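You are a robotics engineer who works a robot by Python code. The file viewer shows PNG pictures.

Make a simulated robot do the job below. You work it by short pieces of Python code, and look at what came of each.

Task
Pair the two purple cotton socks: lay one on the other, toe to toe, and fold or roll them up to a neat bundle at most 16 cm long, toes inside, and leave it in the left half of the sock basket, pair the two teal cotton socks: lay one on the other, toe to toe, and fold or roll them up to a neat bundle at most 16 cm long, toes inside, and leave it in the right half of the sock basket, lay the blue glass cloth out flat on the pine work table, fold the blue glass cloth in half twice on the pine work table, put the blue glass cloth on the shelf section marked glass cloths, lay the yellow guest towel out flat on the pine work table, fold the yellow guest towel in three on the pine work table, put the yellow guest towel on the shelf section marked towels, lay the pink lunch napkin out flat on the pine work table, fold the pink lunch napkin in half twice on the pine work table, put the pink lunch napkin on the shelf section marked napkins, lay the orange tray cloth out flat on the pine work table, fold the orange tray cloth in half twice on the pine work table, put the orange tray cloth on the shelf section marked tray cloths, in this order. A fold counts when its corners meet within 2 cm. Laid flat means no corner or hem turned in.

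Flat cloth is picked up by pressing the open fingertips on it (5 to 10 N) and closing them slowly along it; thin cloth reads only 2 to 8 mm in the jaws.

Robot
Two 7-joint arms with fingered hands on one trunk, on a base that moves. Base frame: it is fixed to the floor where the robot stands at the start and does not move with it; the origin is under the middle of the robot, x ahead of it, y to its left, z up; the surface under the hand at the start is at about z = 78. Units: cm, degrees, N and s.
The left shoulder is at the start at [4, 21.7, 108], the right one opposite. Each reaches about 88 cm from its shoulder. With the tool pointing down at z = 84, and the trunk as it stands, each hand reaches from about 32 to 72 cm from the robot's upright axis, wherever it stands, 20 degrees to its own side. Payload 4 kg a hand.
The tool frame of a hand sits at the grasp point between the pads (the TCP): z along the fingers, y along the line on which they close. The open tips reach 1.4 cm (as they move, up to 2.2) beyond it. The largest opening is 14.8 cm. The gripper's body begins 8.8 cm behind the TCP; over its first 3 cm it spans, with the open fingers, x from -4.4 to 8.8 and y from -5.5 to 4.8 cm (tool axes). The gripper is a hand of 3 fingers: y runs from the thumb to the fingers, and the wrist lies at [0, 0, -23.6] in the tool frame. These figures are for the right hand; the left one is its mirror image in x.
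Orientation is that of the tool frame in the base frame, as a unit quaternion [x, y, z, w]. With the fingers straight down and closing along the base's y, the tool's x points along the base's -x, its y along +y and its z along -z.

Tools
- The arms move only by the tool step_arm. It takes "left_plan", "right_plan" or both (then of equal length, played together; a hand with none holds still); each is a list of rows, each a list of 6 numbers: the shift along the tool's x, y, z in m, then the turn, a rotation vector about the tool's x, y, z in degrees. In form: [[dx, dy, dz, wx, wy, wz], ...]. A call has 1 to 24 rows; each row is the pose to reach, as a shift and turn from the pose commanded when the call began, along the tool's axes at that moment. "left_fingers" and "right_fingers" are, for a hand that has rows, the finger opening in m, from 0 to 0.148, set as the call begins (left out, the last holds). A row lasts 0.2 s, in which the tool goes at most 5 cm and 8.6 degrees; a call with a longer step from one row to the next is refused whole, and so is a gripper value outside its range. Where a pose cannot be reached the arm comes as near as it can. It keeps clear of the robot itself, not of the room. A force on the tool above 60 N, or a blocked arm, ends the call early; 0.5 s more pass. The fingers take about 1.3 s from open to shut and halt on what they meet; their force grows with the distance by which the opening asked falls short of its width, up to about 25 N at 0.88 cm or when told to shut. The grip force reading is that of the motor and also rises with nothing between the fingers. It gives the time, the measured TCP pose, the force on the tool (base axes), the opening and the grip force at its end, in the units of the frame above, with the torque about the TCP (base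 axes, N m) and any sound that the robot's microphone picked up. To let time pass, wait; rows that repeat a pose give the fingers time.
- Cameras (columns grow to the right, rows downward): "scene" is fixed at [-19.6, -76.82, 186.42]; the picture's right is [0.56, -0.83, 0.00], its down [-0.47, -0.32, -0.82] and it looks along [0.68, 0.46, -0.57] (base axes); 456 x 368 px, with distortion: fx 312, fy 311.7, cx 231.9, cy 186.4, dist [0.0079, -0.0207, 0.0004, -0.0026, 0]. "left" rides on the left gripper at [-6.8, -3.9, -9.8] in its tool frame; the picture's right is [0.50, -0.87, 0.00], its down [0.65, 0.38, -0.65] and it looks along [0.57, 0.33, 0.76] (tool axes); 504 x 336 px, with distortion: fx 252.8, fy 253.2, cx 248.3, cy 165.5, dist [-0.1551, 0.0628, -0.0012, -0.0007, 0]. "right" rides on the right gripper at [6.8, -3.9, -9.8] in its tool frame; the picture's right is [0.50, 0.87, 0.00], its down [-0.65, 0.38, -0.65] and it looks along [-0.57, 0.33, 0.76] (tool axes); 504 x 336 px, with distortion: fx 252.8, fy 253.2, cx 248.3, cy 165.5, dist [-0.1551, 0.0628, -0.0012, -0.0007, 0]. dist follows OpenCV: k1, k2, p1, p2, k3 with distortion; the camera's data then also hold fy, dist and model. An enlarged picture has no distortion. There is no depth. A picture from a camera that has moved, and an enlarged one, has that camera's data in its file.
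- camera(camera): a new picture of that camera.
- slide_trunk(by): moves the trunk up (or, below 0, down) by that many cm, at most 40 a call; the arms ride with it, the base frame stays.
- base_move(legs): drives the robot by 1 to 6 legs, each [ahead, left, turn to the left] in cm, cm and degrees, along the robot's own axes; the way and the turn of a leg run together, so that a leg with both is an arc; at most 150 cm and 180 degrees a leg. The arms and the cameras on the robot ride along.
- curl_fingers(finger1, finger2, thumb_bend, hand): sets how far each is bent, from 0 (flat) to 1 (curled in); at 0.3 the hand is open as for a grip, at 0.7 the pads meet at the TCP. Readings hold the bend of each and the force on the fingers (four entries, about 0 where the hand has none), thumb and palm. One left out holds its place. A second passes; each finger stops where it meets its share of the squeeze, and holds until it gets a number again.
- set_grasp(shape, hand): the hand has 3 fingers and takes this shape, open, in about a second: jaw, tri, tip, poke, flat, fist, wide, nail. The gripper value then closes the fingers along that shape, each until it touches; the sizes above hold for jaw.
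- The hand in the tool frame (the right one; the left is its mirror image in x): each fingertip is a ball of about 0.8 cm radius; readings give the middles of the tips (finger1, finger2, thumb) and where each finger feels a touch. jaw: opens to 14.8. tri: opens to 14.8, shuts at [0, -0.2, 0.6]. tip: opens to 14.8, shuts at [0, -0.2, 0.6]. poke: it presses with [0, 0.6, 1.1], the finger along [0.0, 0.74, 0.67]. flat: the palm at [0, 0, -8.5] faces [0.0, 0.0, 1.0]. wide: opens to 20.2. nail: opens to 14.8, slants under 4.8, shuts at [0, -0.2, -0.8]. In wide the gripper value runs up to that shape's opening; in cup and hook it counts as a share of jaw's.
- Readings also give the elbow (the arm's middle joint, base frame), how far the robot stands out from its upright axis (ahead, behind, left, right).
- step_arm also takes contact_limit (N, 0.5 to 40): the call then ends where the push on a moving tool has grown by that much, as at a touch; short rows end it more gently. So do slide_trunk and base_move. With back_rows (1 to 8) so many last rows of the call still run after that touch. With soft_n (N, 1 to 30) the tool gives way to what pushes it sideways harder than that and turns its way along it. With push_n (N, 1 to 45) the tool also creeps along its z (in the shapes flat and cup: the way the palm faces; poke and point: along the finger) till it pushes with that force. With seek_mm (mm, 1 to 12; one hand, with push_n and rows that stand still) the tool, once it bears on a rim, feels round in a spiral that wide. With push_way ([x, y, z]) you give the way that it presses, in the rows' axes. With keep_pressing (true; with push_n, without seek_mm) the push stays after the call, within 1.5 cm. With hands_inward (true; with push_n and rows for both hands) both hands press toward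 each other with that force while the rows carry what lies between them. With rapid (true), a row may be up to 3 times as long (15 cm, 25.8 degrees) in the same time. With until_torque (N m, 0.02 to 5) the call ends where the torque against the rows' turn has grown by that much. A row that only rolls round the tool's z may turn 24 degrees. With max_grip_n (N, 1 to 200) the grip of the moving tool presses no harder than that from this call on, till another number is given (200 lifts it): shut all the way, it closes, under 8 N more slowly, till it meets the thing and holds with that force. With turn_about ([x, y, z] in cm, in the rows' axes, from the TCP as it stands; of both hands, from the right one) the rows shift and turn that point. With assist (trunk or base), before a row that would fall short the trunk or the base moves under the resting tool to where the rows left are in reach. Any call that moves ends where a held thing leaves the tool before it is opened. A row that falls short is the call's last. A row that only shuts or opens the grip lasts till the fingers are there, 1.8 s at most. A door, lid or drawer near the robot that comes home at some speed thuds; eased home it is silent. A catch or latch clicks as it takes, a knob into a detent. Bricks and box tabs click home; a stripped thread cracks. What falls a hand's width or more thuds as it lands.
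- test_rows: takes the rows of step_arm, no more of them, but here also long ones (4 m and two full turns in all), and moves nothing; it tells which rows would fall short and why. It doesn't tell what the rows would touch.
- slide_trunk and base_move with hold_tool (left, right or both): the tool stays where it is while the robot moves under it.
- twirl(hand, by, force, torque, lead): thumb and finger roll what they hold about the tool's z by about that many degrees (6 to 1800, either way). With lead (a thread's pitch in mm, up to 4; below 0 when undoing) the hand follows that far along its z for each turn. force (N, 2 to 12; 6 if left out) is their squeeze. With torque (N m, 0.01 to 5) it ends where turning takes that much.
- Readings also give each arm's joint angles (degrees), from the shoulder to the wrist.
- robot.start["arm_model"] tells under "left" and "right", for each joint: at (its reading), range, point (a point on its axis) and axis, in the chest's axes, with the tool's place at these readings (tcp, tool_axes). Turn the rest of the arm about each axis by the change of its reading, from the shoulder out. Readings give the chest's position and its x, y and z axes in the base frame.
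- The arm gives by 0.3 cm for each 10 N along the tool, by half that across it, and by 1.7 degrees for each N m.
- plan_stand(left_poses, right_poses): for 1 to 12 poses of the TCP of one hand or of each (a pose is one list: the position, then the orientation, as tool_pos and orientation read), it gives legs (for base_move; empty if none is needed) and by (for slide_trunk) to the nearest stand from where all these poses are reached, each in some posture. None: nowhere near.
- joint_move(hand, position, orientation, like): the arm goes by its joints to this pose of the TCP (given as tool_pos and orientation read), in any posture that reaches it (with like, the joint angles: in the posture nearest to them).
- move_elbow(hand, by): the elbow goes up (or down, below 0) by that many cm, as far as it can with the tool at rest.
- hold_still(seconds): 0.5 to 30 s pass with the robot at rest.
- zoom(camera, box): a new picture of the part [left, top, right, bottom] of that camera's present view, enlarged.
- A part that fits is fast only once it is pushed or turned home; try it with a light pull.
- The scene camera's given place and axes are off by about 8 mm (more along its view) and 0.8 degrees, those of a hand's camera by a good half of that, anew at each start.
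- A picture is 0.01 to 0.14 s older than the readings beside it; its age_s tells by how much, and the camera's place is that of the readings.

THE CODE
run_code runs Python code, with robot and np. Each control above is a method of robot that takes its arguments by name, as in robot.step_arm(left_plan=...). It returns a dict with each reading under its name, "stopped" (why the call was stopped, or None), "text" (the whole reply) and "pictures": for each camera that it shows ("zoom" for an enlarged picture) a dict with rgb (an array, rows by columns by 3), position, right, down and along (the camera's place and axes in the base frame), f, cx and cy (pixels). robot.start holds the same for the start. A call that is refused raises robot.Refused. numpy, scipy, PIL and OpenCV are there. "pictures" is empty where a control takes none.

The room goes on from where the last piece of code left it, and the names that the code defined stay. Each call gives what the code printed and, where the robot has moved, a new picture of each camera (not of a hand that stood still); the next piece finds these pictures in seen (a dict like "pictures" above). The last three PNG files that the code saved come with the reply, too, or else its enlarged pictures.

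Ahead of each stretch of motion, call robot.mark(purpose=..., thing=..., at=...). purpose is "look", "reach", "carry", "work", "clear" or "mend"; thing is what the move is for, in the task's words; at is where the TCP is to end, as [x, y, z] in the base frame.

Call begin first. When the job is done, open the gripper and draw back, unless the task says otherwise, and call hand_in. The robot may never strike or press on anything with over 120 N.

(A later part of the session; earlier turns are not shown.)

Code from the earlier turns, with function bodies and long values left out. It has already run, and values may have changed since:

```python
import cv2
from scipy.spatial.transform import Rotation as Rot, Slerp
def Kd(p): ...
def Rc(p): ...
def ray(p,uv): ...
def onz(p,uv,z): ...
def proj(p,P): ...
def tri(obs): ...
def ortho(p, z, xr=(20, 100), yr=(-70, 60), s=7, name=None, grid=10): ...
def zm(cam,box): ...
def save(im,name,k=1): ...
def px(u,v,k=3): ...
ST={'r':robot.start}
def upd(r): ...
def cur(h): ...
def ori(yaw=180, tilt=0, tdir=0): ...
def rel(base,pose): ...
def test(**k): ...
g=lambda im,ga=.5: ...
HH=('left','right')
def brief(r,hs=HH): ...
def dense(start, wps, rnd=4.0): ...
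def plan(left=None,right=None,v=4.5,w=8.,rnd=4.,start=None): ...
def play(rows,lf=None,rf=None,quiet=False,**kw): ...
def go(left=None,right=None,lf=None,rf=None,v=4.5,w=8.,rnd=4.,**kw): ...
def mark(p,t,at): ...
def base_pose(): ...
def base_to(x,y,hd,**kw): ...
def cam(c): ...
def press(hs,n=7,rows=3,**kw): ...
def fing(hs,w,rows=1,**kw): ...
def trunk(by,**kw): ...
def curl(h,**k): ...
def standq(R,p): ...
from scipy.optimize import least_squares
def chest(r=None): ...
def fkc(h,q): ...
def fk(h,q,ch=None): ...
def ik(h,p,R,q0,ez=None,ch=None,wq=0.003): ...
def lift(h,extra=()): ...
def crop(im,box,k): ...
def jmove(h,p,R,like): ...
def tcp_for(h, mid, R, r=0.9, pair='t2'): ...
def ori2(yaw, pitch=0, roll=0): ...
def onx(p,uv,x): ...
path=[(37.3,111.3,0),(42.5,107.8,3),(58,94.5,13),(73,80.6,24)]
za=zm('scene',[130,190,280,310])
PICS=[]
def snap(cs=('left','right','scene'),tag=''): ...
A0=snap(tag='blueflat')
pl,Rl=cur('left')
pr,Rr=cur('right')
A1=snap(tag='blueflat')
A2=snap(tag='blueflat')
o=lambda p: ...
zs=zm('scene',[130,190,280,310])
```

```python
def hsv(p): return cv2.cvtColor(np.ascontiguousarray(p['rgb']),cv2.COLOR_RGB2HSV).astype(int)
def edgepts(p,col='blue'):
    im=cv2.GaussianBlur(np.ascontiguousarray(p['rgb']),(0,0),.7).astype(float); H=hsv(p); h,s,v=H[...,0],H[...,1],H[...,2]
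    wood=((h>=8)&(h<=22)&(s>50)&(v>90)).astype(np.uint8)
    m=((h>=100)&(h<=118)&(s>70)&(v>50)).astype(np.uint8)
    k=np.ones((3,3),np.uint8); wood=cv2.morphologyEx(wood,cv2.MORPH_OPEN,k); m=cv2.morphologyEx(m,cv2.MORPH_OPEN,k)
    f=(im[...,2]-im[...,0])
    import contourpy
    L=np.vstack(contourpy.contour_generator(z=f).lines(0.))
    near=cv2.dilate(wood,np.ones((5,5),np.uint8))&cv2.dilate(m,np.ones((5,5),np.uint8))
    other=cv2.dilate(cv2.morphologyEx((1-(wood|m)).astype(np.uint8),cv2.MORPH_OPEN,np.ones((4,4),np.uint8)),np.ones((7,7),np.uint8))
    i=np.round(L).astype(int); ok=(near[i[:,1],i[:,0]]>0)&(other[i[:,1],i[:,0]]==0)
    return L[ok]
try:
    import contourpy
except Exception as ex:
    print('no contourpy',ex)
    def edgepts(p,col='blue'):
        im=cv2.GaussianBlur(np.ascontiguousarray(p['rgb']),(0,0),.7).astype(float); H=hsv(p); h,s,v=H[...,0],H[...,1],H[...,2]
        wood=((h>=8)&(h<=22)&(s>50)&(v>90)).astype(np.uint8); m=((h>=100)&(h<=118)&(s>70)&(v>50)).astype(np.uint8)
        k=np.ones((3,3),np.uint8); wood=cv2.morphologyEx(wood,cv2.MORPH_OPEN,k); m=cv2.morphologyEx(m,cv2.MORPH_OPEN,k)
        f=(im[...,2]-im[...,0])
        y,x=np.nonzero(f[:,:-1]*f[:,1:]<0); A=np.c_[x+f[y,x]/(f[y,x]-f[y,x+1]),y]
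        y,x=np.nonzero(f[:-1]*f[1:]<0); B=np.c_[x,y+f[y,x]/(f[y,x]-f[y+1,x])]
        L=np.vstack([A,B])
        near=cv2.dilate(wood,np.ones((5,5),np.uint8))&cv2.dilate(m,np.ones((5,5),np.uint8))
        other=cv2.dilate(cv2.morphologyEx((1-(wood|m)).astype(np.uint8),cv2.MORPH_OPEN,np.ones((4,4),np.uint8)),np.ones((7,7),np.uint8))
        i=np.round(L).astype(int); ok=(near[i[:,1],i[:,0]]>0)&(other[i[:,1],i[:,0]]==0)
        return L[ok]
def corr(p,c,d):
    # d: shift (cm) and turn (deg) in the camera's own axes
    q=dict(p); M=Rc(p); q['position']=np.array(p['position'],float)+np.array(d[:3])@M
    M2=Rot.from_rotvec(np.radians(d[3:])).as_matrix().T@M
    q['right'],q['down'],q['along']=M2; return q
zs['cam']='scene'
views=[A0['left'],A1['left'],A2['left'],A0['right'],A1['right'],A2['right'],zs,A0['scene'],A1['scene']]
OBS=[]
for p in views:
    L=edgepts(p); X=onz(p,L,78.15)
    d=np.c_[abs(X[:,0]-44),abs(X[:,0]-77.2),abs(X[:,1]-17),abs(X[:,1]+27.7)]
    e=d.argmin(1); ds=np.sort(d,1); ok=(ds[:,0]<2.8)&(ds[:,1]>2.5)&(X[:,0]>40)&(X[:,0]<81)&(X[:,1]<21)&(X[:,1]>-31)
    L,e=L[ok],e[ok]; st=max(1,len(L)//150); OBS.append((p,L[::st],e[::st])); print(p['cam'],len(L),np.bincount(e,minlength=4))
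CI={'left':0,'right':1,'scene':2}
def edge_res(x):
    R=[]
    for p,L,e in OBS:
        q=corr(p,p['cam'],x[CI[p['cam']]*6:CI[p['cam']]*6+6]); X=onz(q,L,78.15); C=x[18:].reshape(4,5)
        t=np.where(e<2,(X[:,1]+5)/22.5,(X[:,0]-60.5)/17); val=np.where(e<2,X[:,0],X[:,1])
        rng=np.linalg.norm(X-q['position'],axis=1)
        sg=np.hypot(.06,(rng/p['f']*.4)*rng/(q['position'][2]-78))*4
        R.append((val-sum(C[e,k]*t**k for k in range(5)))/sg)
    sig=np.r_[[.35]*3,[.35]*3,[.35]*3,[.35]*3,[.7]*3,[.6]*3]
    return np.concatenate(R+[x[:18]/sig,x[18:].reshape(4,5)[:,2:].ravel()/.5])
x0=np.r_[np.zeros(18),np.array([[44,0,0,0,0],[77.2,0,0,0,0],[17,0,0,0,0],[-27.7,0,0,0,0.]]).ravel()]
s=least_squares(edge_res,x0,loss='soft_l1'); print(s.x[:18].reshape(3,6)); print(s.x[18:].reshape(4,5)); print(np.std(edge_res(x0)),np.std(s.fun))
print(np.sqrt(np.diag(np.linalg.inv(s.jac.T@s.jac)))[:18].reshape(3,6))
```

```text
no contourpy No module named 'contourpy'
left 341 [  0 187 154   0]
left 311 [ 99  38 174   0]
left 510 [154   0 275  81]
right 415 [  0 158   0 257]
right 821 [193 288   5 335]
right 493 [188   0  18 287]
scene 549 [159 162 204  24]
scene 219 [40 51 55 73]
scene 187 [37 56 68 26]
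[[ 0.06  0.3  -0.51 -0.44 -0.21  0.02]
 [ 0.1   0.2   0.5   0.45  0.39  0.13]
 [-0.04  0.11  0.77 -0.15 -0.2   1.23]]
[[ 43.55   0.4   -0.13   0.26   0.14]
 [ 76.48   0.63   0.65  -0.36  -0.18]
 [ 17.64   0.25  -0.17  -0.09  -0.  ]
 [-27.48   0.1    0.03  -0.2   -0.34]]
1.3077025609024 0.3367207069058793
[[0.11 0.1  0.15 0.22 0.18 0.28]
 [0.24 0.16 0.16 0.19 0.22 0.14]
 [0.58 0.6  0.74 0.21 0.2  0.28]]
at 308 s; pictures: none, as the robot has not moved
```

```python
CAL={c:s.x[i*6:i*6+6].copy() for c,i in CI.items()}
def cam(c):
    p=corr(robot.camera(camera=c)['pictures'][c],c,CAL[c]); p['cam']=c; return p
def zm(c,box):
    p=corr(robot.zoom(camera=c,box=list(map(int,box)))['pictures']['zoom'],c,CAL[c]); p['cam']=c; return p
def tips(h):
    p,R=cur(h); return p+R.apply(np.array(ST['r'][h+'_fingertips']))
def show2(name='l.png'): save(g(np.hstack([cam('left')['rgb'],cam('right')['rgb']]),.7),name,1.6)
def shows(box=(130,190,280,310),name='a.png'):
    z=zm('scene',box); save(g(z['rgb'],.7),name,1.8); return z
mark('reach','blue glass cloth',[59.8,-26.7,79.5])
curl('left',finger1=.05)
go(left=[((60.7,16.9,80.1),ori(148.7))],right=[((59.8,-26.7,80.1),ori(208.7))],v=3)
r=press(HH,8,rows=6)
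print(tips('left'),tips('right'))
show2()
```

```text
left bend [0.05, 0.6, 0.6] tips [[-9.42, 5.49, -1.05], [2.32, 1.31, 0.65], [-0.02, -2.63, 0.58]] w 11.04 g 0.1 ff [0.0, 0.1, 0.1, 0.0, 0.1, 0.0] F [0.2, 0.1, 0.1] None
L p [60.7, 16.82, 79.97] F [0.5, 0.2, 0.4] w 11.06 g 0.1 q [85, 20, -111, 68, -108, 79, -6] el [41, 34, 114]
R p [59.84, -26.64, 80.11] F [1.2, -0.4, -0.2] w 9.45 g 0.1 q [69, 39, -80, 73, -135, 99, -24] el [35, -40, 109]
L p [60.69, 16.91, 79.44] F [-0.7, -0.3, 9.6] w 11.03 g 0.1 q [84, 20, -111, 67, -108, 79, -6] el [40, 34, 114]
R p [59.83, -26.71, 79.61] F [-1.6, -0.7, 8.4] w 9.42 g 0.1 q [68, 38, -80, 72, -135, 98, -25] el [35, -39, 108]
[[60.88 27.85 80.45]
 [58.36 15.69 78.89]
 [62.95 15.6  78.97]] [[ 59.64 -36.05  79.38]
 [ 57.56 -25.29  79.09]
 [ 62.08 -25.47  79.16]]
at 311 s; pictures: scene, right, left, l.png
```

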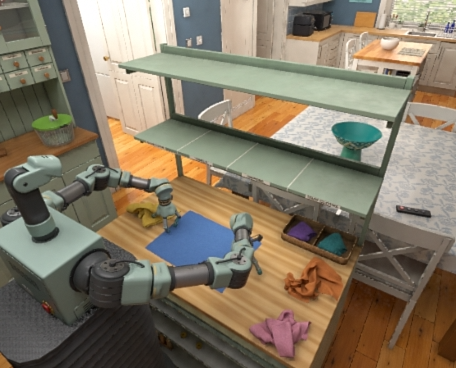

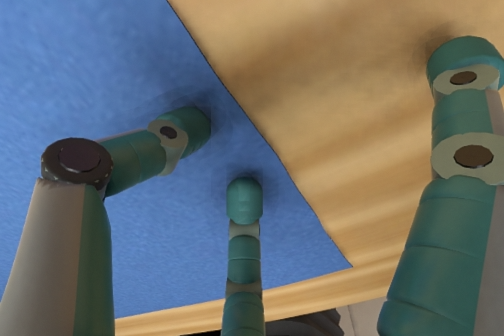

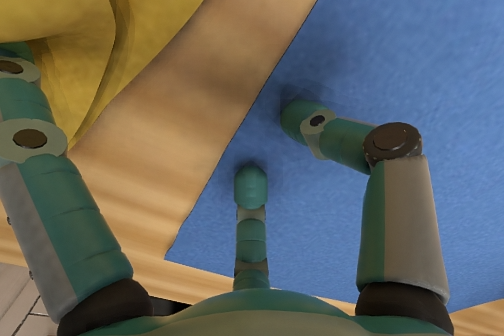

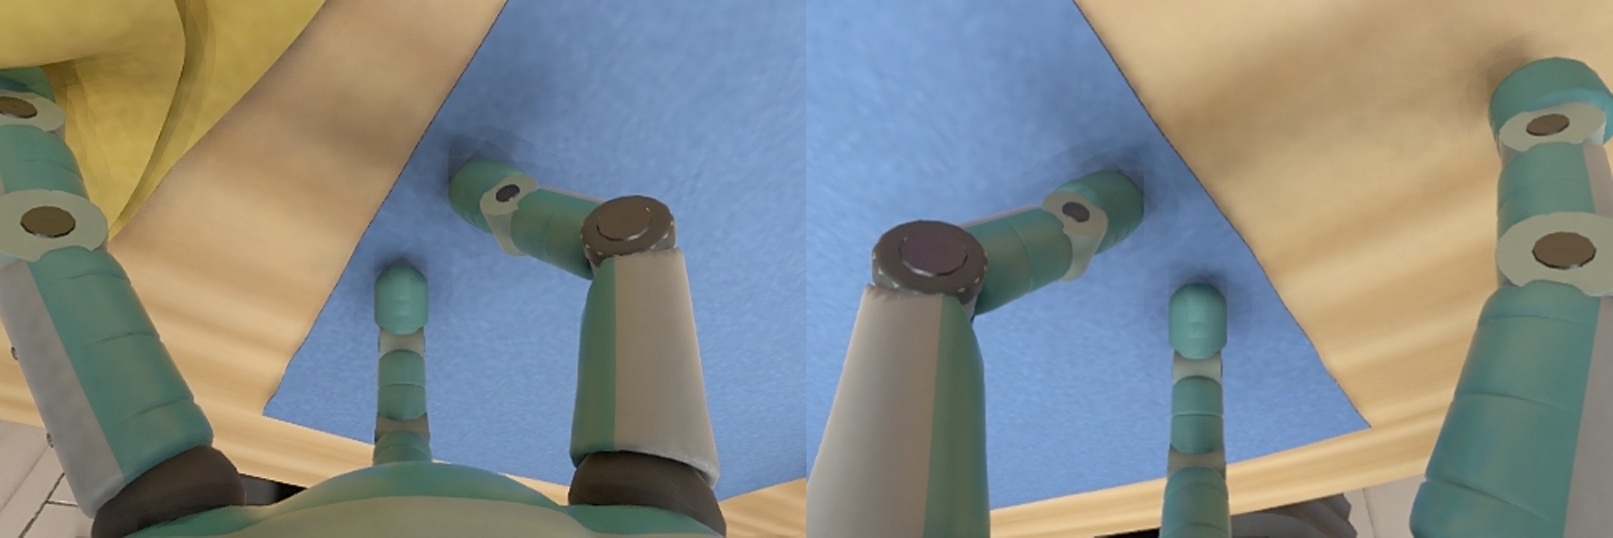

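```python
mark('work','blue glass cloth',[59.5,-26.2,85])
curl('left',finger2=.73,thumb_bend=.73)
curl('right',finger2=.73,thumb_bend=.73)
show2('l0.png')
pl,Rl=cur('left'); pr,Rr=cur('right')
zz=[(0,.2),(.1,.5),(.3,1),(.5,2),(.7,3.5),(.7,5.5)]
r=play({'left':[(pl+[0,-d,z],Rl) for d,z in zz],'right':[(pr+[0,d,z],Rr) for d,z in zz]})
print(r['left_fingertips'],r['right_fingertips'])
show2(); shows();
```

```text
left bend [0.05, 0.68, 0.7] tips [[-9.47, 5.47, -1.08], [1.07, 0.75, 0.54], [-0.05, -0.53, 0.56]] w 9.85 g 0.0 ff [0.1, 0.1, 0.1, 0.1, 0.0, 0.0] F [-1.2, -1.8, 8.0] None
right bend [0.2, 0.68, 0.71] tips [[8.09, 4.67, 0.14], [-1.17, 0.46, 0.62], [0.0, -0.61, 0.56]] w 8.19 g 0.2 ff [0.0, 0.0, 0.1, 0.0, 0.0, 0.0] F [-1.3, 3.4, 9.1] None
L p [60.7, 16.25, 84.78] F [0.8, 0.3, -0.4] w 9.92 g 0.2 q [90, 21, -110, 72, -107, 83, -6] el [41, 34, 118]
R p [59.83, -25.89, 84.51] F [0.3, 0.2, -0.4] w 8.18 g 0.0 q [74, 40, -81, 77, -134, 104, -24] el [35, -40, 111]
[[-9.47, 5.47, -1.08], [0.95, 0.62, 0.6], [-0.05, -0.67, 0.51]] [[8.09, 4.67, 0.14], [-1.13, 0.6, 0.65], [0.0, -0.61, 0.56]]
at 316 s; pictures: scene, right, left, l0.png, l.png, a.png
```

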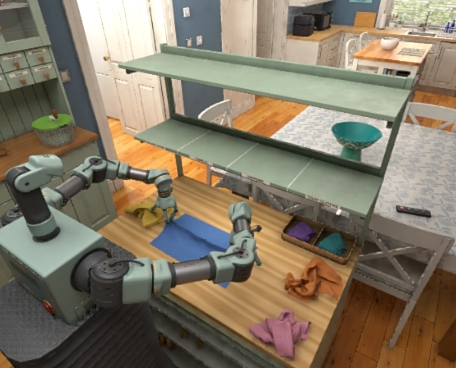

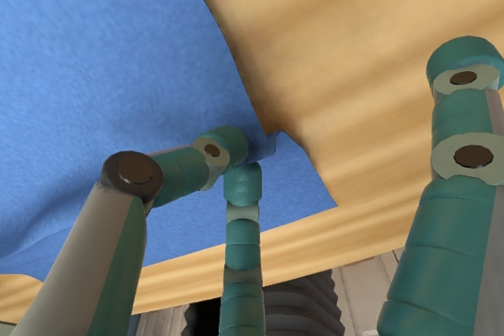

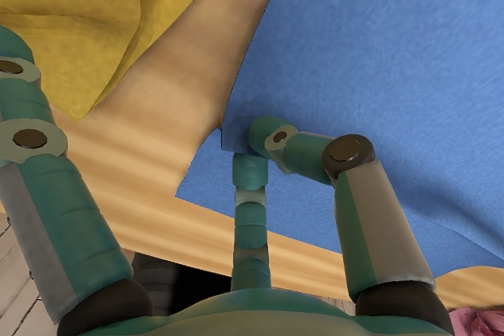

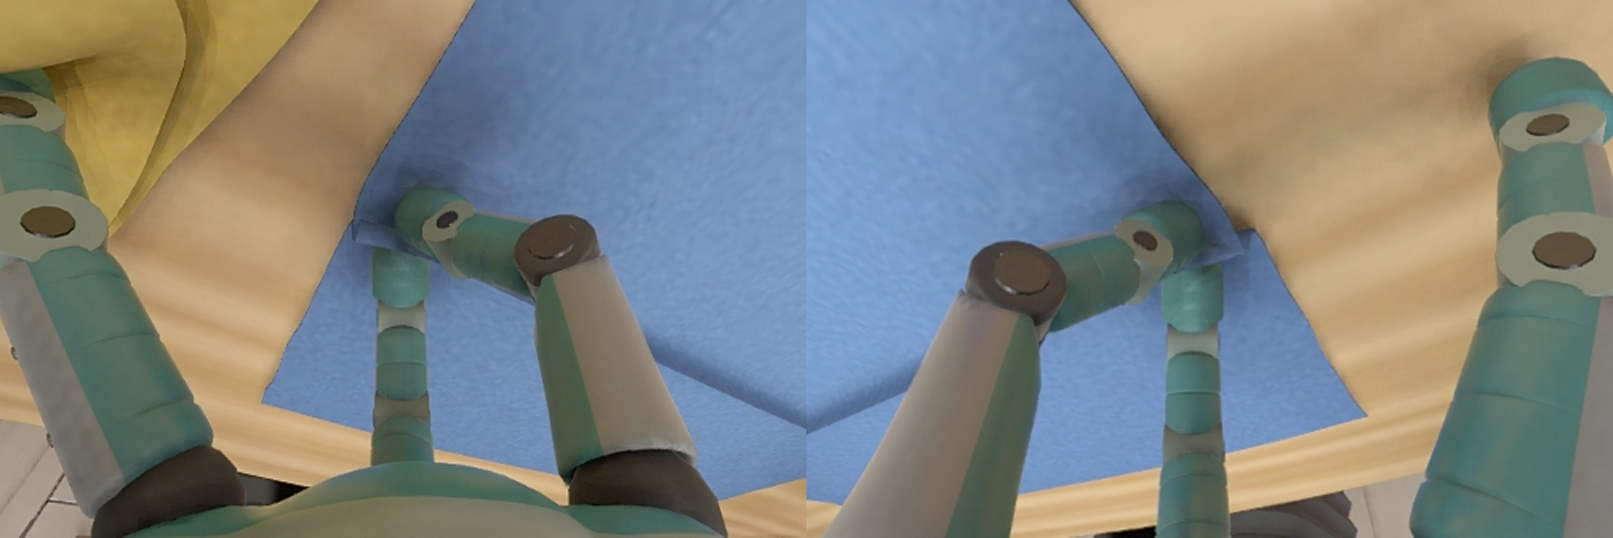

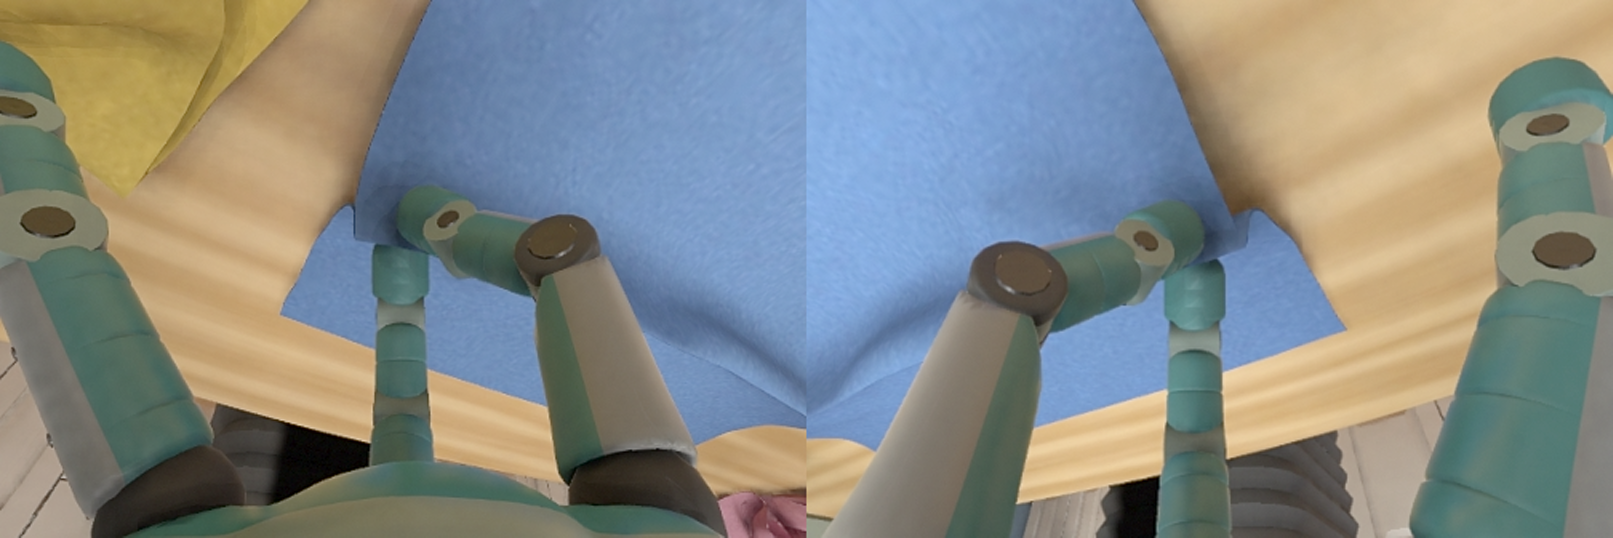

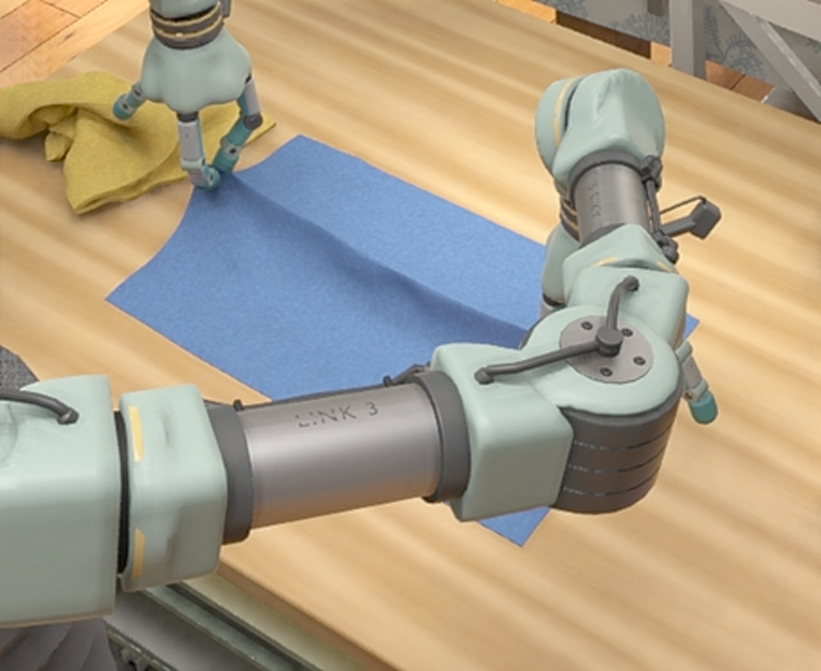

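```python
mark('work','blue glass cloth',[62,-26.1,97])
r=go(left=[((62,16.5,97),ori(150))],right=[((62,-26.15,97),ori(210))],v=3)
show2(); shows((130,170,280,290));
```

```text
L p [61.88, 16.47, 96.85] F [-0.5, -0.7, 0.1] w 9.89 g 0.1 q [102, 21, -110, 72, -103, 95, -12] el [40, 34, 125]
R p [62.01, -26.05, 97.0] F [0.5, 0.6, 0.2] w 8.18 g 0.0 q [90, 38, -85, 72, -130, 116, -34] el [37, -39, 119]
at 319 s; pictures: scene, right, left, l.png, a.png
```

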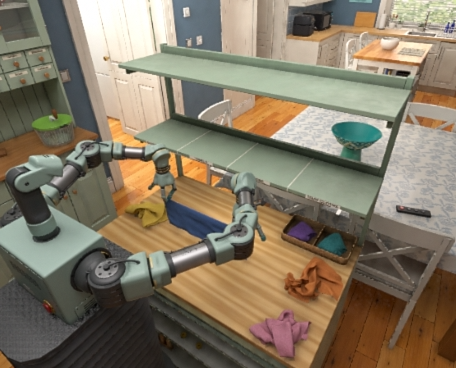

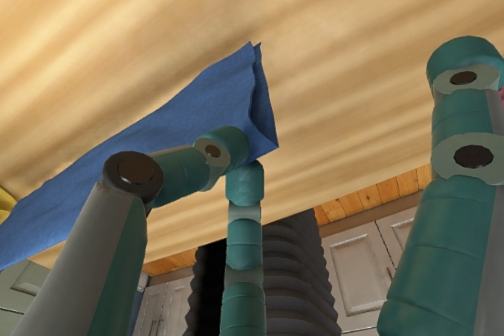

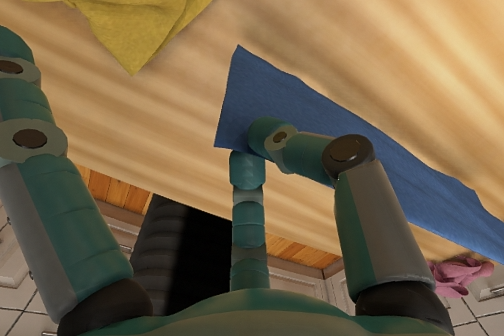

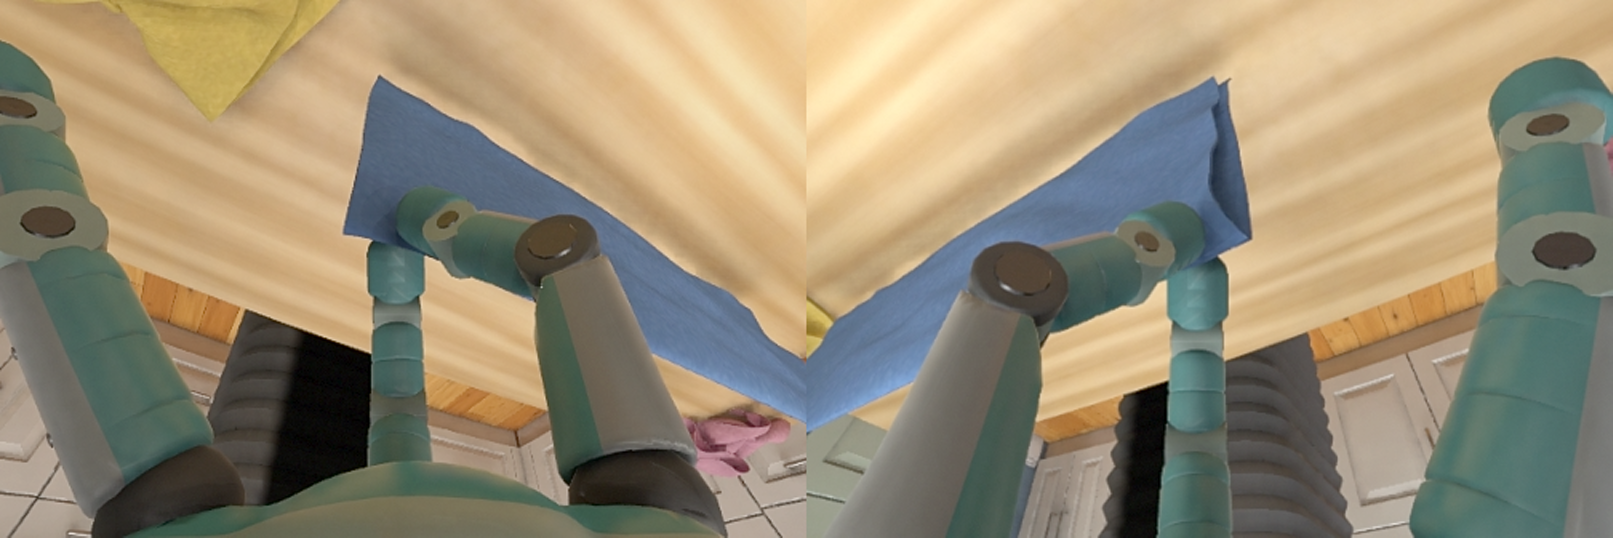

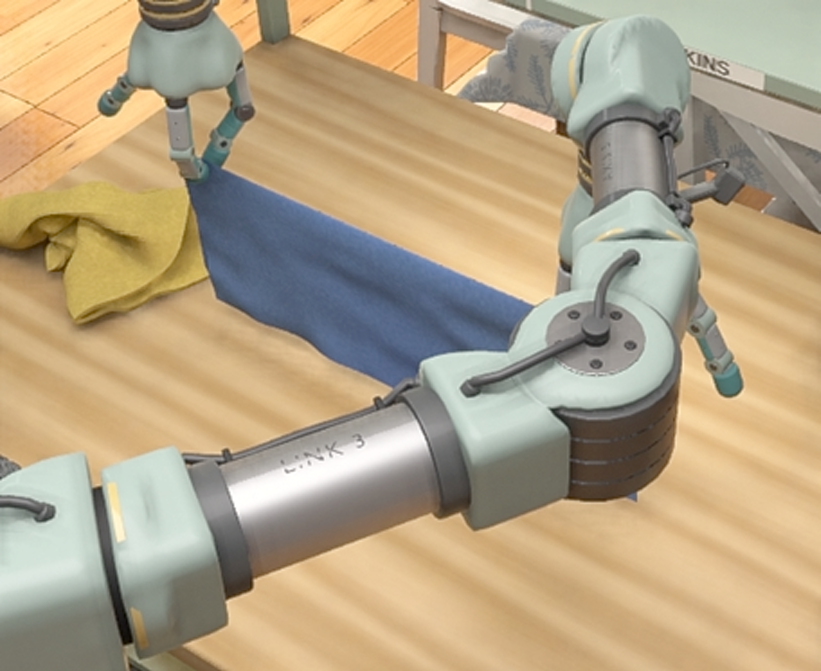

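```python
mark('work','blue glass cloth',[43.5,-26.1,80.7])
path=[(63,94.8,3),(59,92.3,6),(43.5,80.8,20)]
r=go(left=[((x,16.5,z),ori2(150,t)) for x,z,t in path],right=[((x,-26.1,z),ori2(210,t)) for x,z,t in path],v=2.2,w=4,rnd=2)
print(tips('left'),tips('right'))
show2(); shows((130,190,280,310));
```

```text
L p [43.28, 16.5, 80.91] F [0.1, -0.1, -0.3] w 9.89 g 0.0 q [86, 34, -120, 129, -160, 87, 52] el [37, 42, 115]
R p [43.43, -26.02, 80.78] F [0.1, 0.5, -0.2] w 8.18 g 0.1 q [54, 63, -80, 130, -164, 91, 15] el [22, -51, 108]
[[42.95 27.44 81.84]
 [42.48 16.09 80.06]
 [43.97 16.22 80.63]] [[ 43.46 -35.36  80.64]
 [ 42.6  -25.56  79.89]
 [ 44.12 -25.72  80.44]]
at 322 s; pictures: scene, right, left, l.png, a.png
```

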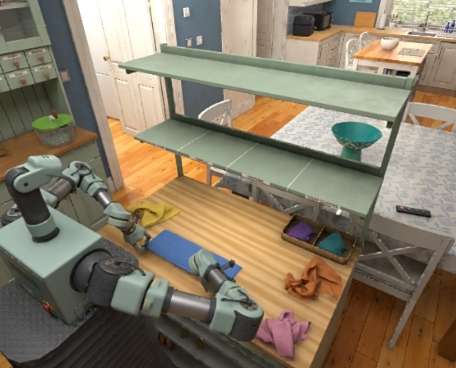

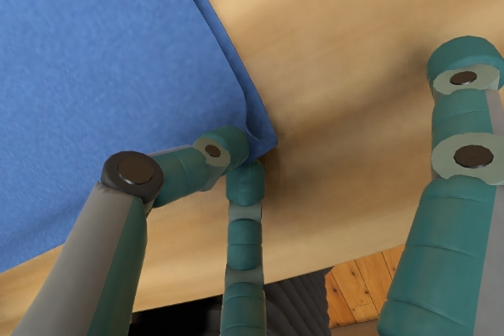

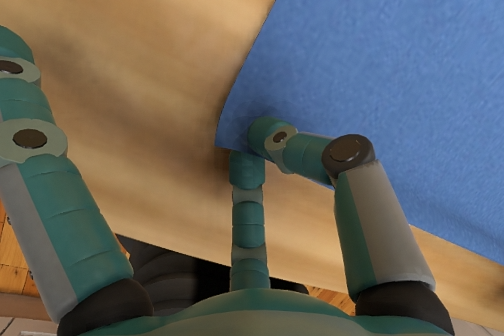

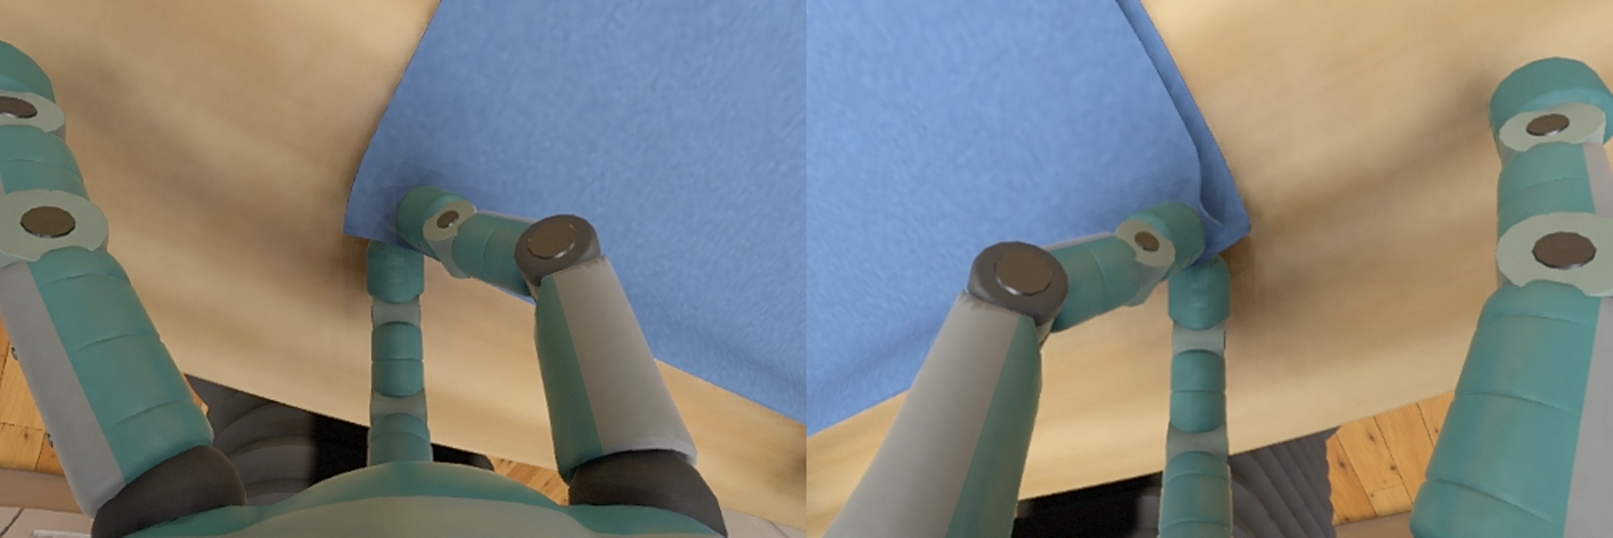

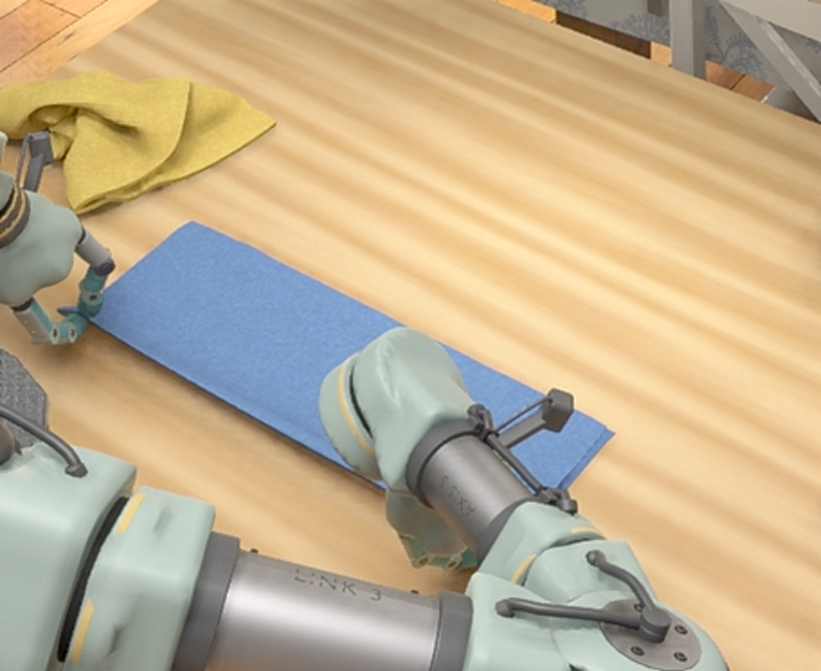

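```python
mark('clear','blue glass cloth',[46,-24,92])
curl('left',finger2=.62,thumb_bend=.6); curl('right',finger2=.62,thumb_bend=.6)
r=go(left=[((42.3,17,83.5),ori2(150,14)),((46,16,93),ori2(190))],right=[((42.4,-26.5,83.5),ori2(210,14)),((52,-27,93),ori2(250))],rnd=2)
B=snap(tag='blue1')
o=lambda p:ortho(p,78.3,(36,66),(-34,24),16,grid=5)[0]
zs=shows((130,190,280,310))
save(np.vstack([o(B['left']),o(B['right'])]),'o1.png'); save(o(zs),'o2.png')
```

```text
left bend [0.05, 0.62, 0.6] tips [[-9.47, 5.47, -1.08], [1.95, 1.1, 0.6], [-0.04, -2.55, 0.6]] w 11.08 g 0.0 ff [0.0, 0.0, 0.0, 0.1, 0.0, 0.0] F [0.4, 1.0, 0.4] None
right bend [0.2, 0.62, 0.6] tips [[8.09, 4.67, 0.14], [-2.04, 1.19, 0.65], [-0.08, -2.64, 0.52]] w 9.43 g 0.1 ff [0.0, 0.0, 0.1, 0.1, 0.1, 0.0] F [-0.4, -0.1, -0.5] None
L p [46.0, 16.11, 93.07] F [-0.1, -0.2, 0.6] w 11.09 g 0.2 q [96, 35, -101, 114, -119, 97, 59] el [37, 43, 122]
R p [52.07, -27.09, 92.87] F [-1.1, -0.2, 0.3] w 9.44 g 0.0 q [85, 52, -87, 101, -128, 110, -56] el [31, -46, 117]
at 328 s; pictures: scene, right, left, a.png, o1.png, o2.png
```

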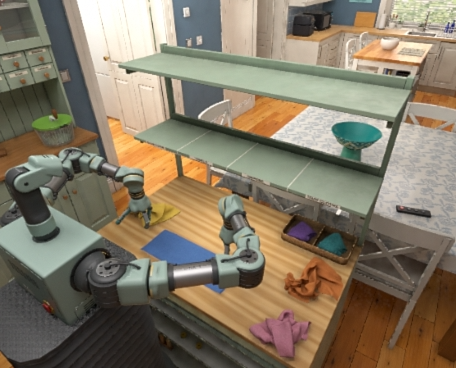

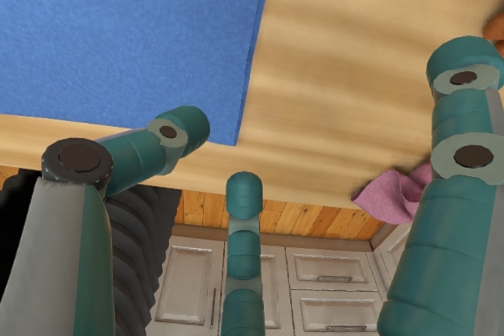

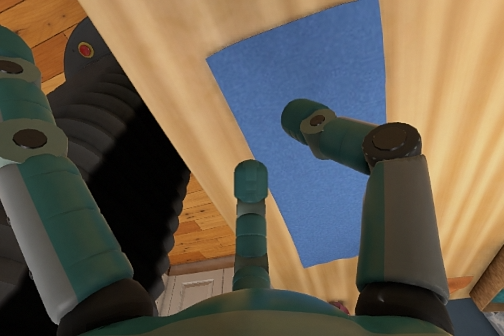

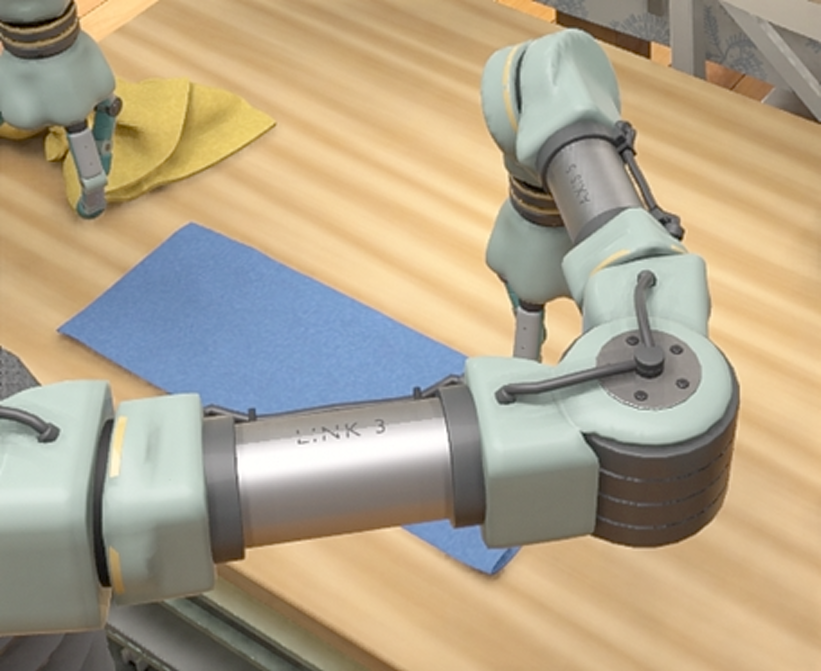

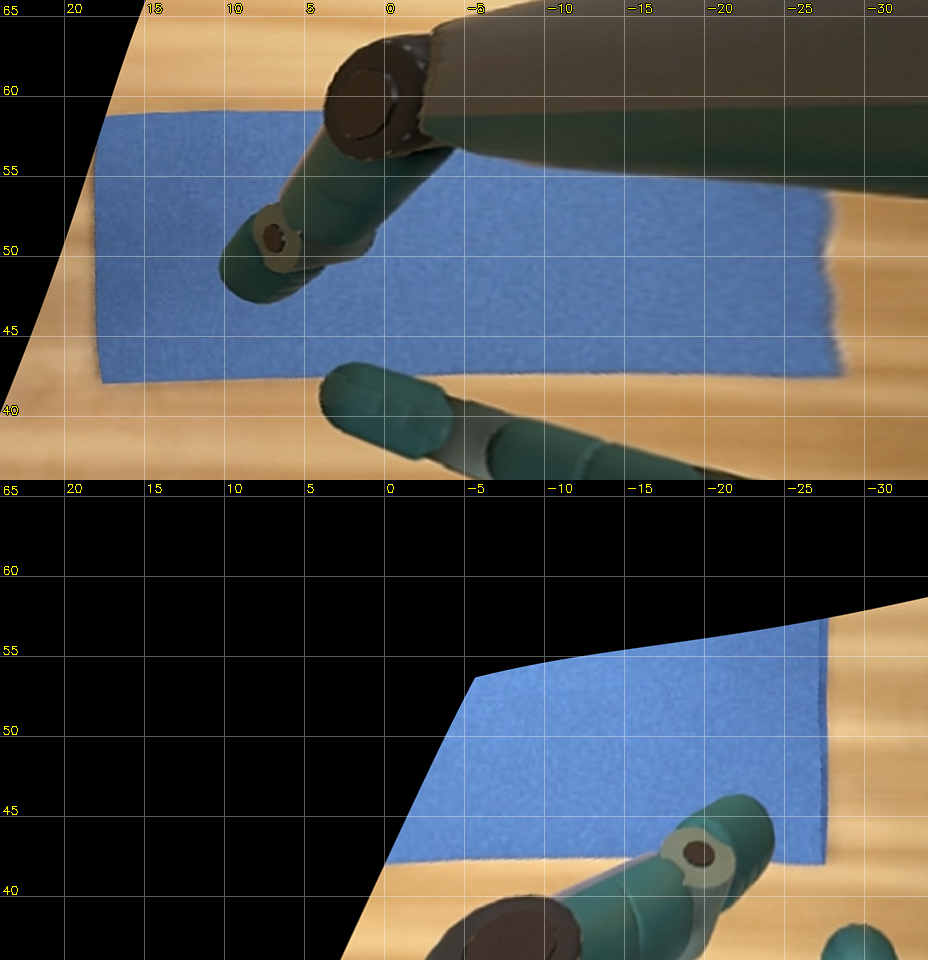

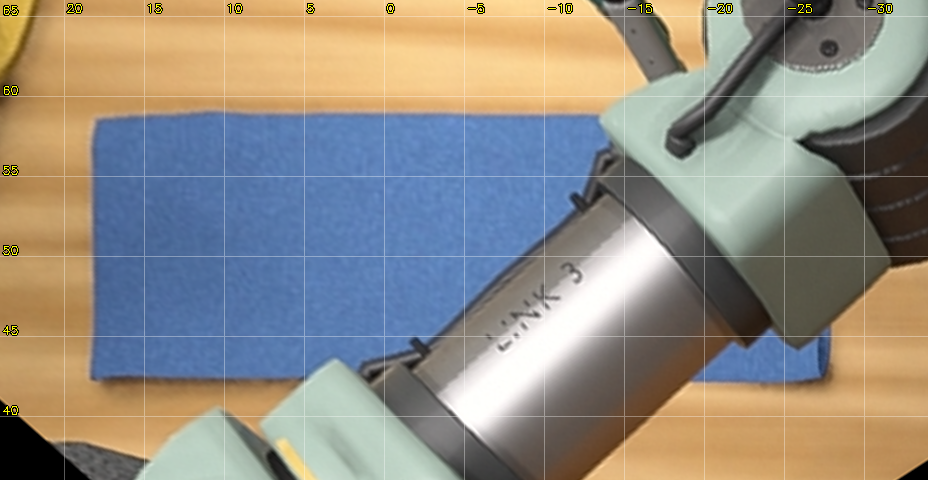

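```python
mark('reach','blue glass cloth',[58.3,-4.8,86])
r=base_to(2,0,30); brief(r)
WL=[((42.7,-4.8,86),ori(240)),((42.7,-4.8,79.8),ori(240)),((43.4,-10,103),ori(240)),((43.4,-8,100),ori2(240,0,-5)),((43.4,14,81),ori2(240,0,-20))]
WR=[((58.3,-4.8,86),ori(300)),((58.3,-4.8,79.8),ori(300)),((57.6,-10,103),ori(300)),((57.6,-8,100),ori2(300,0,-5)),((57.6,14,81),ori2(300,0,-20))]
r=test(left=WL,right=WR)
```

```text
base [1.83, 0.19, 29.9] None
L p [33.58, 33.82, 93.1] F [-0.9, 0.3, -0.2] w 11.09 g 0.0 q [96, 35, -101, 115, -119, 97, 59] el [13, 52, 121]
R p [60.09, -1.05, 92.82] F [0.8, 0.5, 0.6] w 9.44 g 0.1 q [85, 52, -87, 101, -128, 110, -56] el [51, -28, 117]
left hand would fall short: row 1, 2, 3, 4 (row 1: joint 2 at its end (1 is at the shoulder); short by 0.9 cm and 0.0 degrees; another posture of the arm reaches the last pose; with assist the robot looks for a place from which the rows are in reach)
left fingertips at the last pose, as now bent (base frame): [[32.4, 14.3, 82.0], [44.5, 11.9, 81.1], [44.7, 15.8, 79.7]]
right fingertips at the last pose, as now bent (base frame): [[66.8, 14.0, 81.1], [56.3, 11.9, 81.3], [56.1, 16.0, 79.8]]
at 330 s; pictures: scene, right, left
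```

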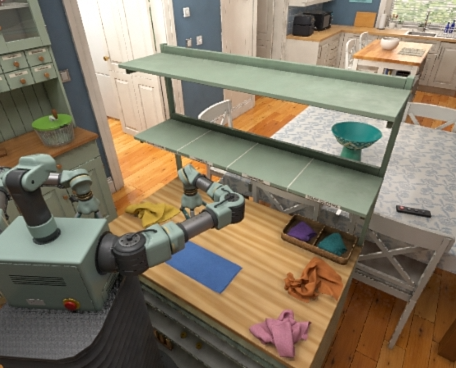

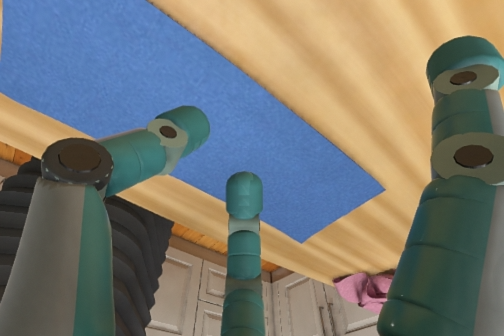

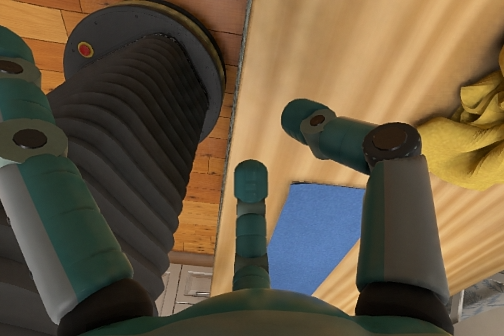

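```python
def chest_at(x,y,hd,z):
    return np.array([x+.3,y,z]),Rot.from_euler('z',hd,degrees=True).as_matrix()
def seq(h,W,ch,q0=None,ez=None):
    q=q0 if q0 is not None else ST['r'][h+'_joint angles']; out=[]
    for p,R in W:
        q,e,pts=ik(h,p,R,q,ez if ez is not None else (ch[0][2]+np.array(p)[2]+23)/2+2,ch); out.append((q,e,pts))
    return out
WL=[((42.7,-4.8,79.8),ori(240)),((43.4,-8,102),ori(240)),((43.4,16,81),ori2(240,0,-12))]
WR=[((58.3,-4.8,79.8),ori(300)),((57.6,-8,102),ori(300)),((57.6,16,81),ori2(300,0,-12))]
for b in ((2,-6,28),(2,-4,22),(2,-8,30),(2,-2,18)):
    ch=chest_at(*b,118.5); print(b)
    for h,W in (('left',WL),('right',WR)):
        for q,e,pts in seq(h,W,ch): print('  ',h,q.round(),round(e,1),'el',pts[3].round(),'reach',np.linalg.norm(pts[5]-pts[1]).round(1))
```

```text
(2, -6, 28)
   left [  81.  -17. -109.   79. -121.   86.  106.] 0.0 el [ 31.  19. 112.] reach 53.6
   left [  99.  -19.  -87.   79. -118.  112.   94.] 0.0 el [ 31.  17. 124.] reach 53.8
   left [  82.   16. -105.   88. -110.   76.   82.] 0.0 el [ 23.  38. 113.] reach 50.7
   right [  78.   43. -100.   93. -125.   86.  -65.] 0.0 el [ 51. -30. 112.] reach 49.1
   right [ 102.   50.  -95.  103. -118.  113.  -77.] 0.0 el [ 50. -35. 124.] reach 45.4
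   right [  82.   -3. -111.   38. -113.   99.  -81.] 0.0 el [ 45.  -3. 112.] reach 62.8
(2, -4, 22)
   left [  81.  -13. -109.   82. -122.   86.  111.] 0.0 el [ 33.  20. 112.] reach 52.7
   left [  99.  -16.  -87.   81. -118.  112.   99.] 0.0 el [ 34.  18. 124.] reach 53.0
   left [  82.   22. -105.   95. -112.   74.   90.] 0.0 el [ 25.  40. 113.] reach 48.4
   right [  79.   37. -101.   89. -124.   86.  -69.] 0.0 el [ 49. -30. 112.] reach 50.5
   right [ 101.   45.  -94.   99. -118.  113.  -81.] 0.0 el [ 48. -34. 124.] reach 46.9
   right [  81.  -10. -113.   31. -112.   99.  -87.] 0.0 el [ 43.  -1. 112.] reach 63.6
(2, -8, 30)
   left [  81.  -16. -109.   80. -121.   86.  103.] 0.0 el [ 30.  18. 112.] reach 53.5
   left [  99.  -18.  -87.   80. -118.  112.   92.] 0.0 el [ 30.  17. 124.] reach 53.5
   left [  82.   15. -105.   85. -108.   76.   77.] 0.0 el [ 22.  36. 113.] reach 51.7
   right [  78.   43. -100.   93. -125.   86.  -63.] 0.0 el [ 52. -30. 112.] reach 49.2
   right [ 102.   50.  -95.  103. -118.  113.  -75.] 0.0 el [ 51. -35. 124.] reach 45.3
   right [  81.   -5. -112.   32. -112.   99.  -83.] 0.0 el [ 44.  -2. 112.] reach 63.5
(2, -2, 18)
   left [  81.  -12. -109.   83. -122.   86.  115.] 0.0 el [ 35.  21. 112.] reach 52.5
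   left [  99.  -15.  -87.   82. -118.  112.  102.] 0.0 el [ 35.  19. 124.] reach 52.9
   left [  81.   24. -106.   99. -115.   74.   96.] 0.0 el [ 27.  42. 113.] reach 46.8
   right [  79.   34. -102.   87. -123.   86.  -72.] 0.0 el [ 48. -29. 112.] reach 51.2
   right [ 101.   42.  -94.   96. -118.  113.  -84.] 0.0 el [ 46. -34. 124.] reach 47.8
   right [  81.  -12. -113.   30. -112.   99.  -89.] 0.0 el [ 42.  -1. 112.] reach 63.7
at 330 s; pictures: none, as the robot has not moved
```

```python
r=base_to(2,-5,25)
WL=[((42.7,-4.8,85),ori(240)),((42.7,-4.8,79.8),ori(240)),((43.4,-8,102),ori(240)),((43.4,17,81),ori2(240,0,-7))]
WR=[((58.3,-4.8,85),ori(300)),((58.3,-4.8,79.8),ori(300)),((57.6,-8,102),ori(300)),((57.6,17,81),ori2(300,0,-7))]
r=test(left=WL,right=WR)
if 'every row' in r['text']:
    go(left=WL[:1],right=WR[:1])
    curl('left',finger1=.2,finger2=.58,thumb_bend=.58); curl('right',finger2=.58,thumb_bend=.58)
    B=snap(tag='blue1')
    o=lambda p:ortho(p,78.3,(36,66),(-34,24),16,grid=5)[0]
    zs=shows((130,170,280,310))
    save(np.vstack([o(B['left']),o(B['right'])]),'o1.png')
```

```text
base [2.44, -5.1, 24.9] None
every row is in reach
left fingertips at the last pose, as now bent (base frame): [[32.5, 17.1, 82.1], [44.6, 15.0, 80.6], [44.8, 19.1, 80.1]]
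right fingertips at the last pose, as now bent (base frame): [[67.0, 16.8, 80.8], [56.5, 14.8, 80.5], [56.3, 19.1, 79.9]]
L p [42.78, -4.87, 84.76] F [0.5, -0.1, -0.2] w 11.09 g 0.0 q [80, -12, -98, 87, -131, 101, 104] el [32, 21, 112]
R p [58.42, -5.12, 84.79] F [0.8, 0.8, -1.0] w 9.44 g 0.0 q [79, 43, -91, 97, -130, 99, -70] el [50, -32, 113]
left bend [0.19, 0.57, 0.57] tips [[-8.16, 4.66, -0.02], [2.68, 1.58, 0.62], [0.07, -3.15, 0.58]] w 9.92 g 0.1 ff [0.0, 0.0, 0.0, 0.1, 0.0, 0.0] F [-0.6, 0.0, -0.6] None
right bend [0.2, 0.57, 0.57] tips [[8.11, 4.73, -0.03], [-2.7, 1.67, 0.63], [-0.01, -3.16, 0.56]] w 9.81 g 0.1 ff [0.0, 0.0, 0.0, 0.0, 0.1, 0.1] F [-0.7, -0.3, -0.8] None
at 336 s; pictures: scene, right, left, a.png, o1.png
```

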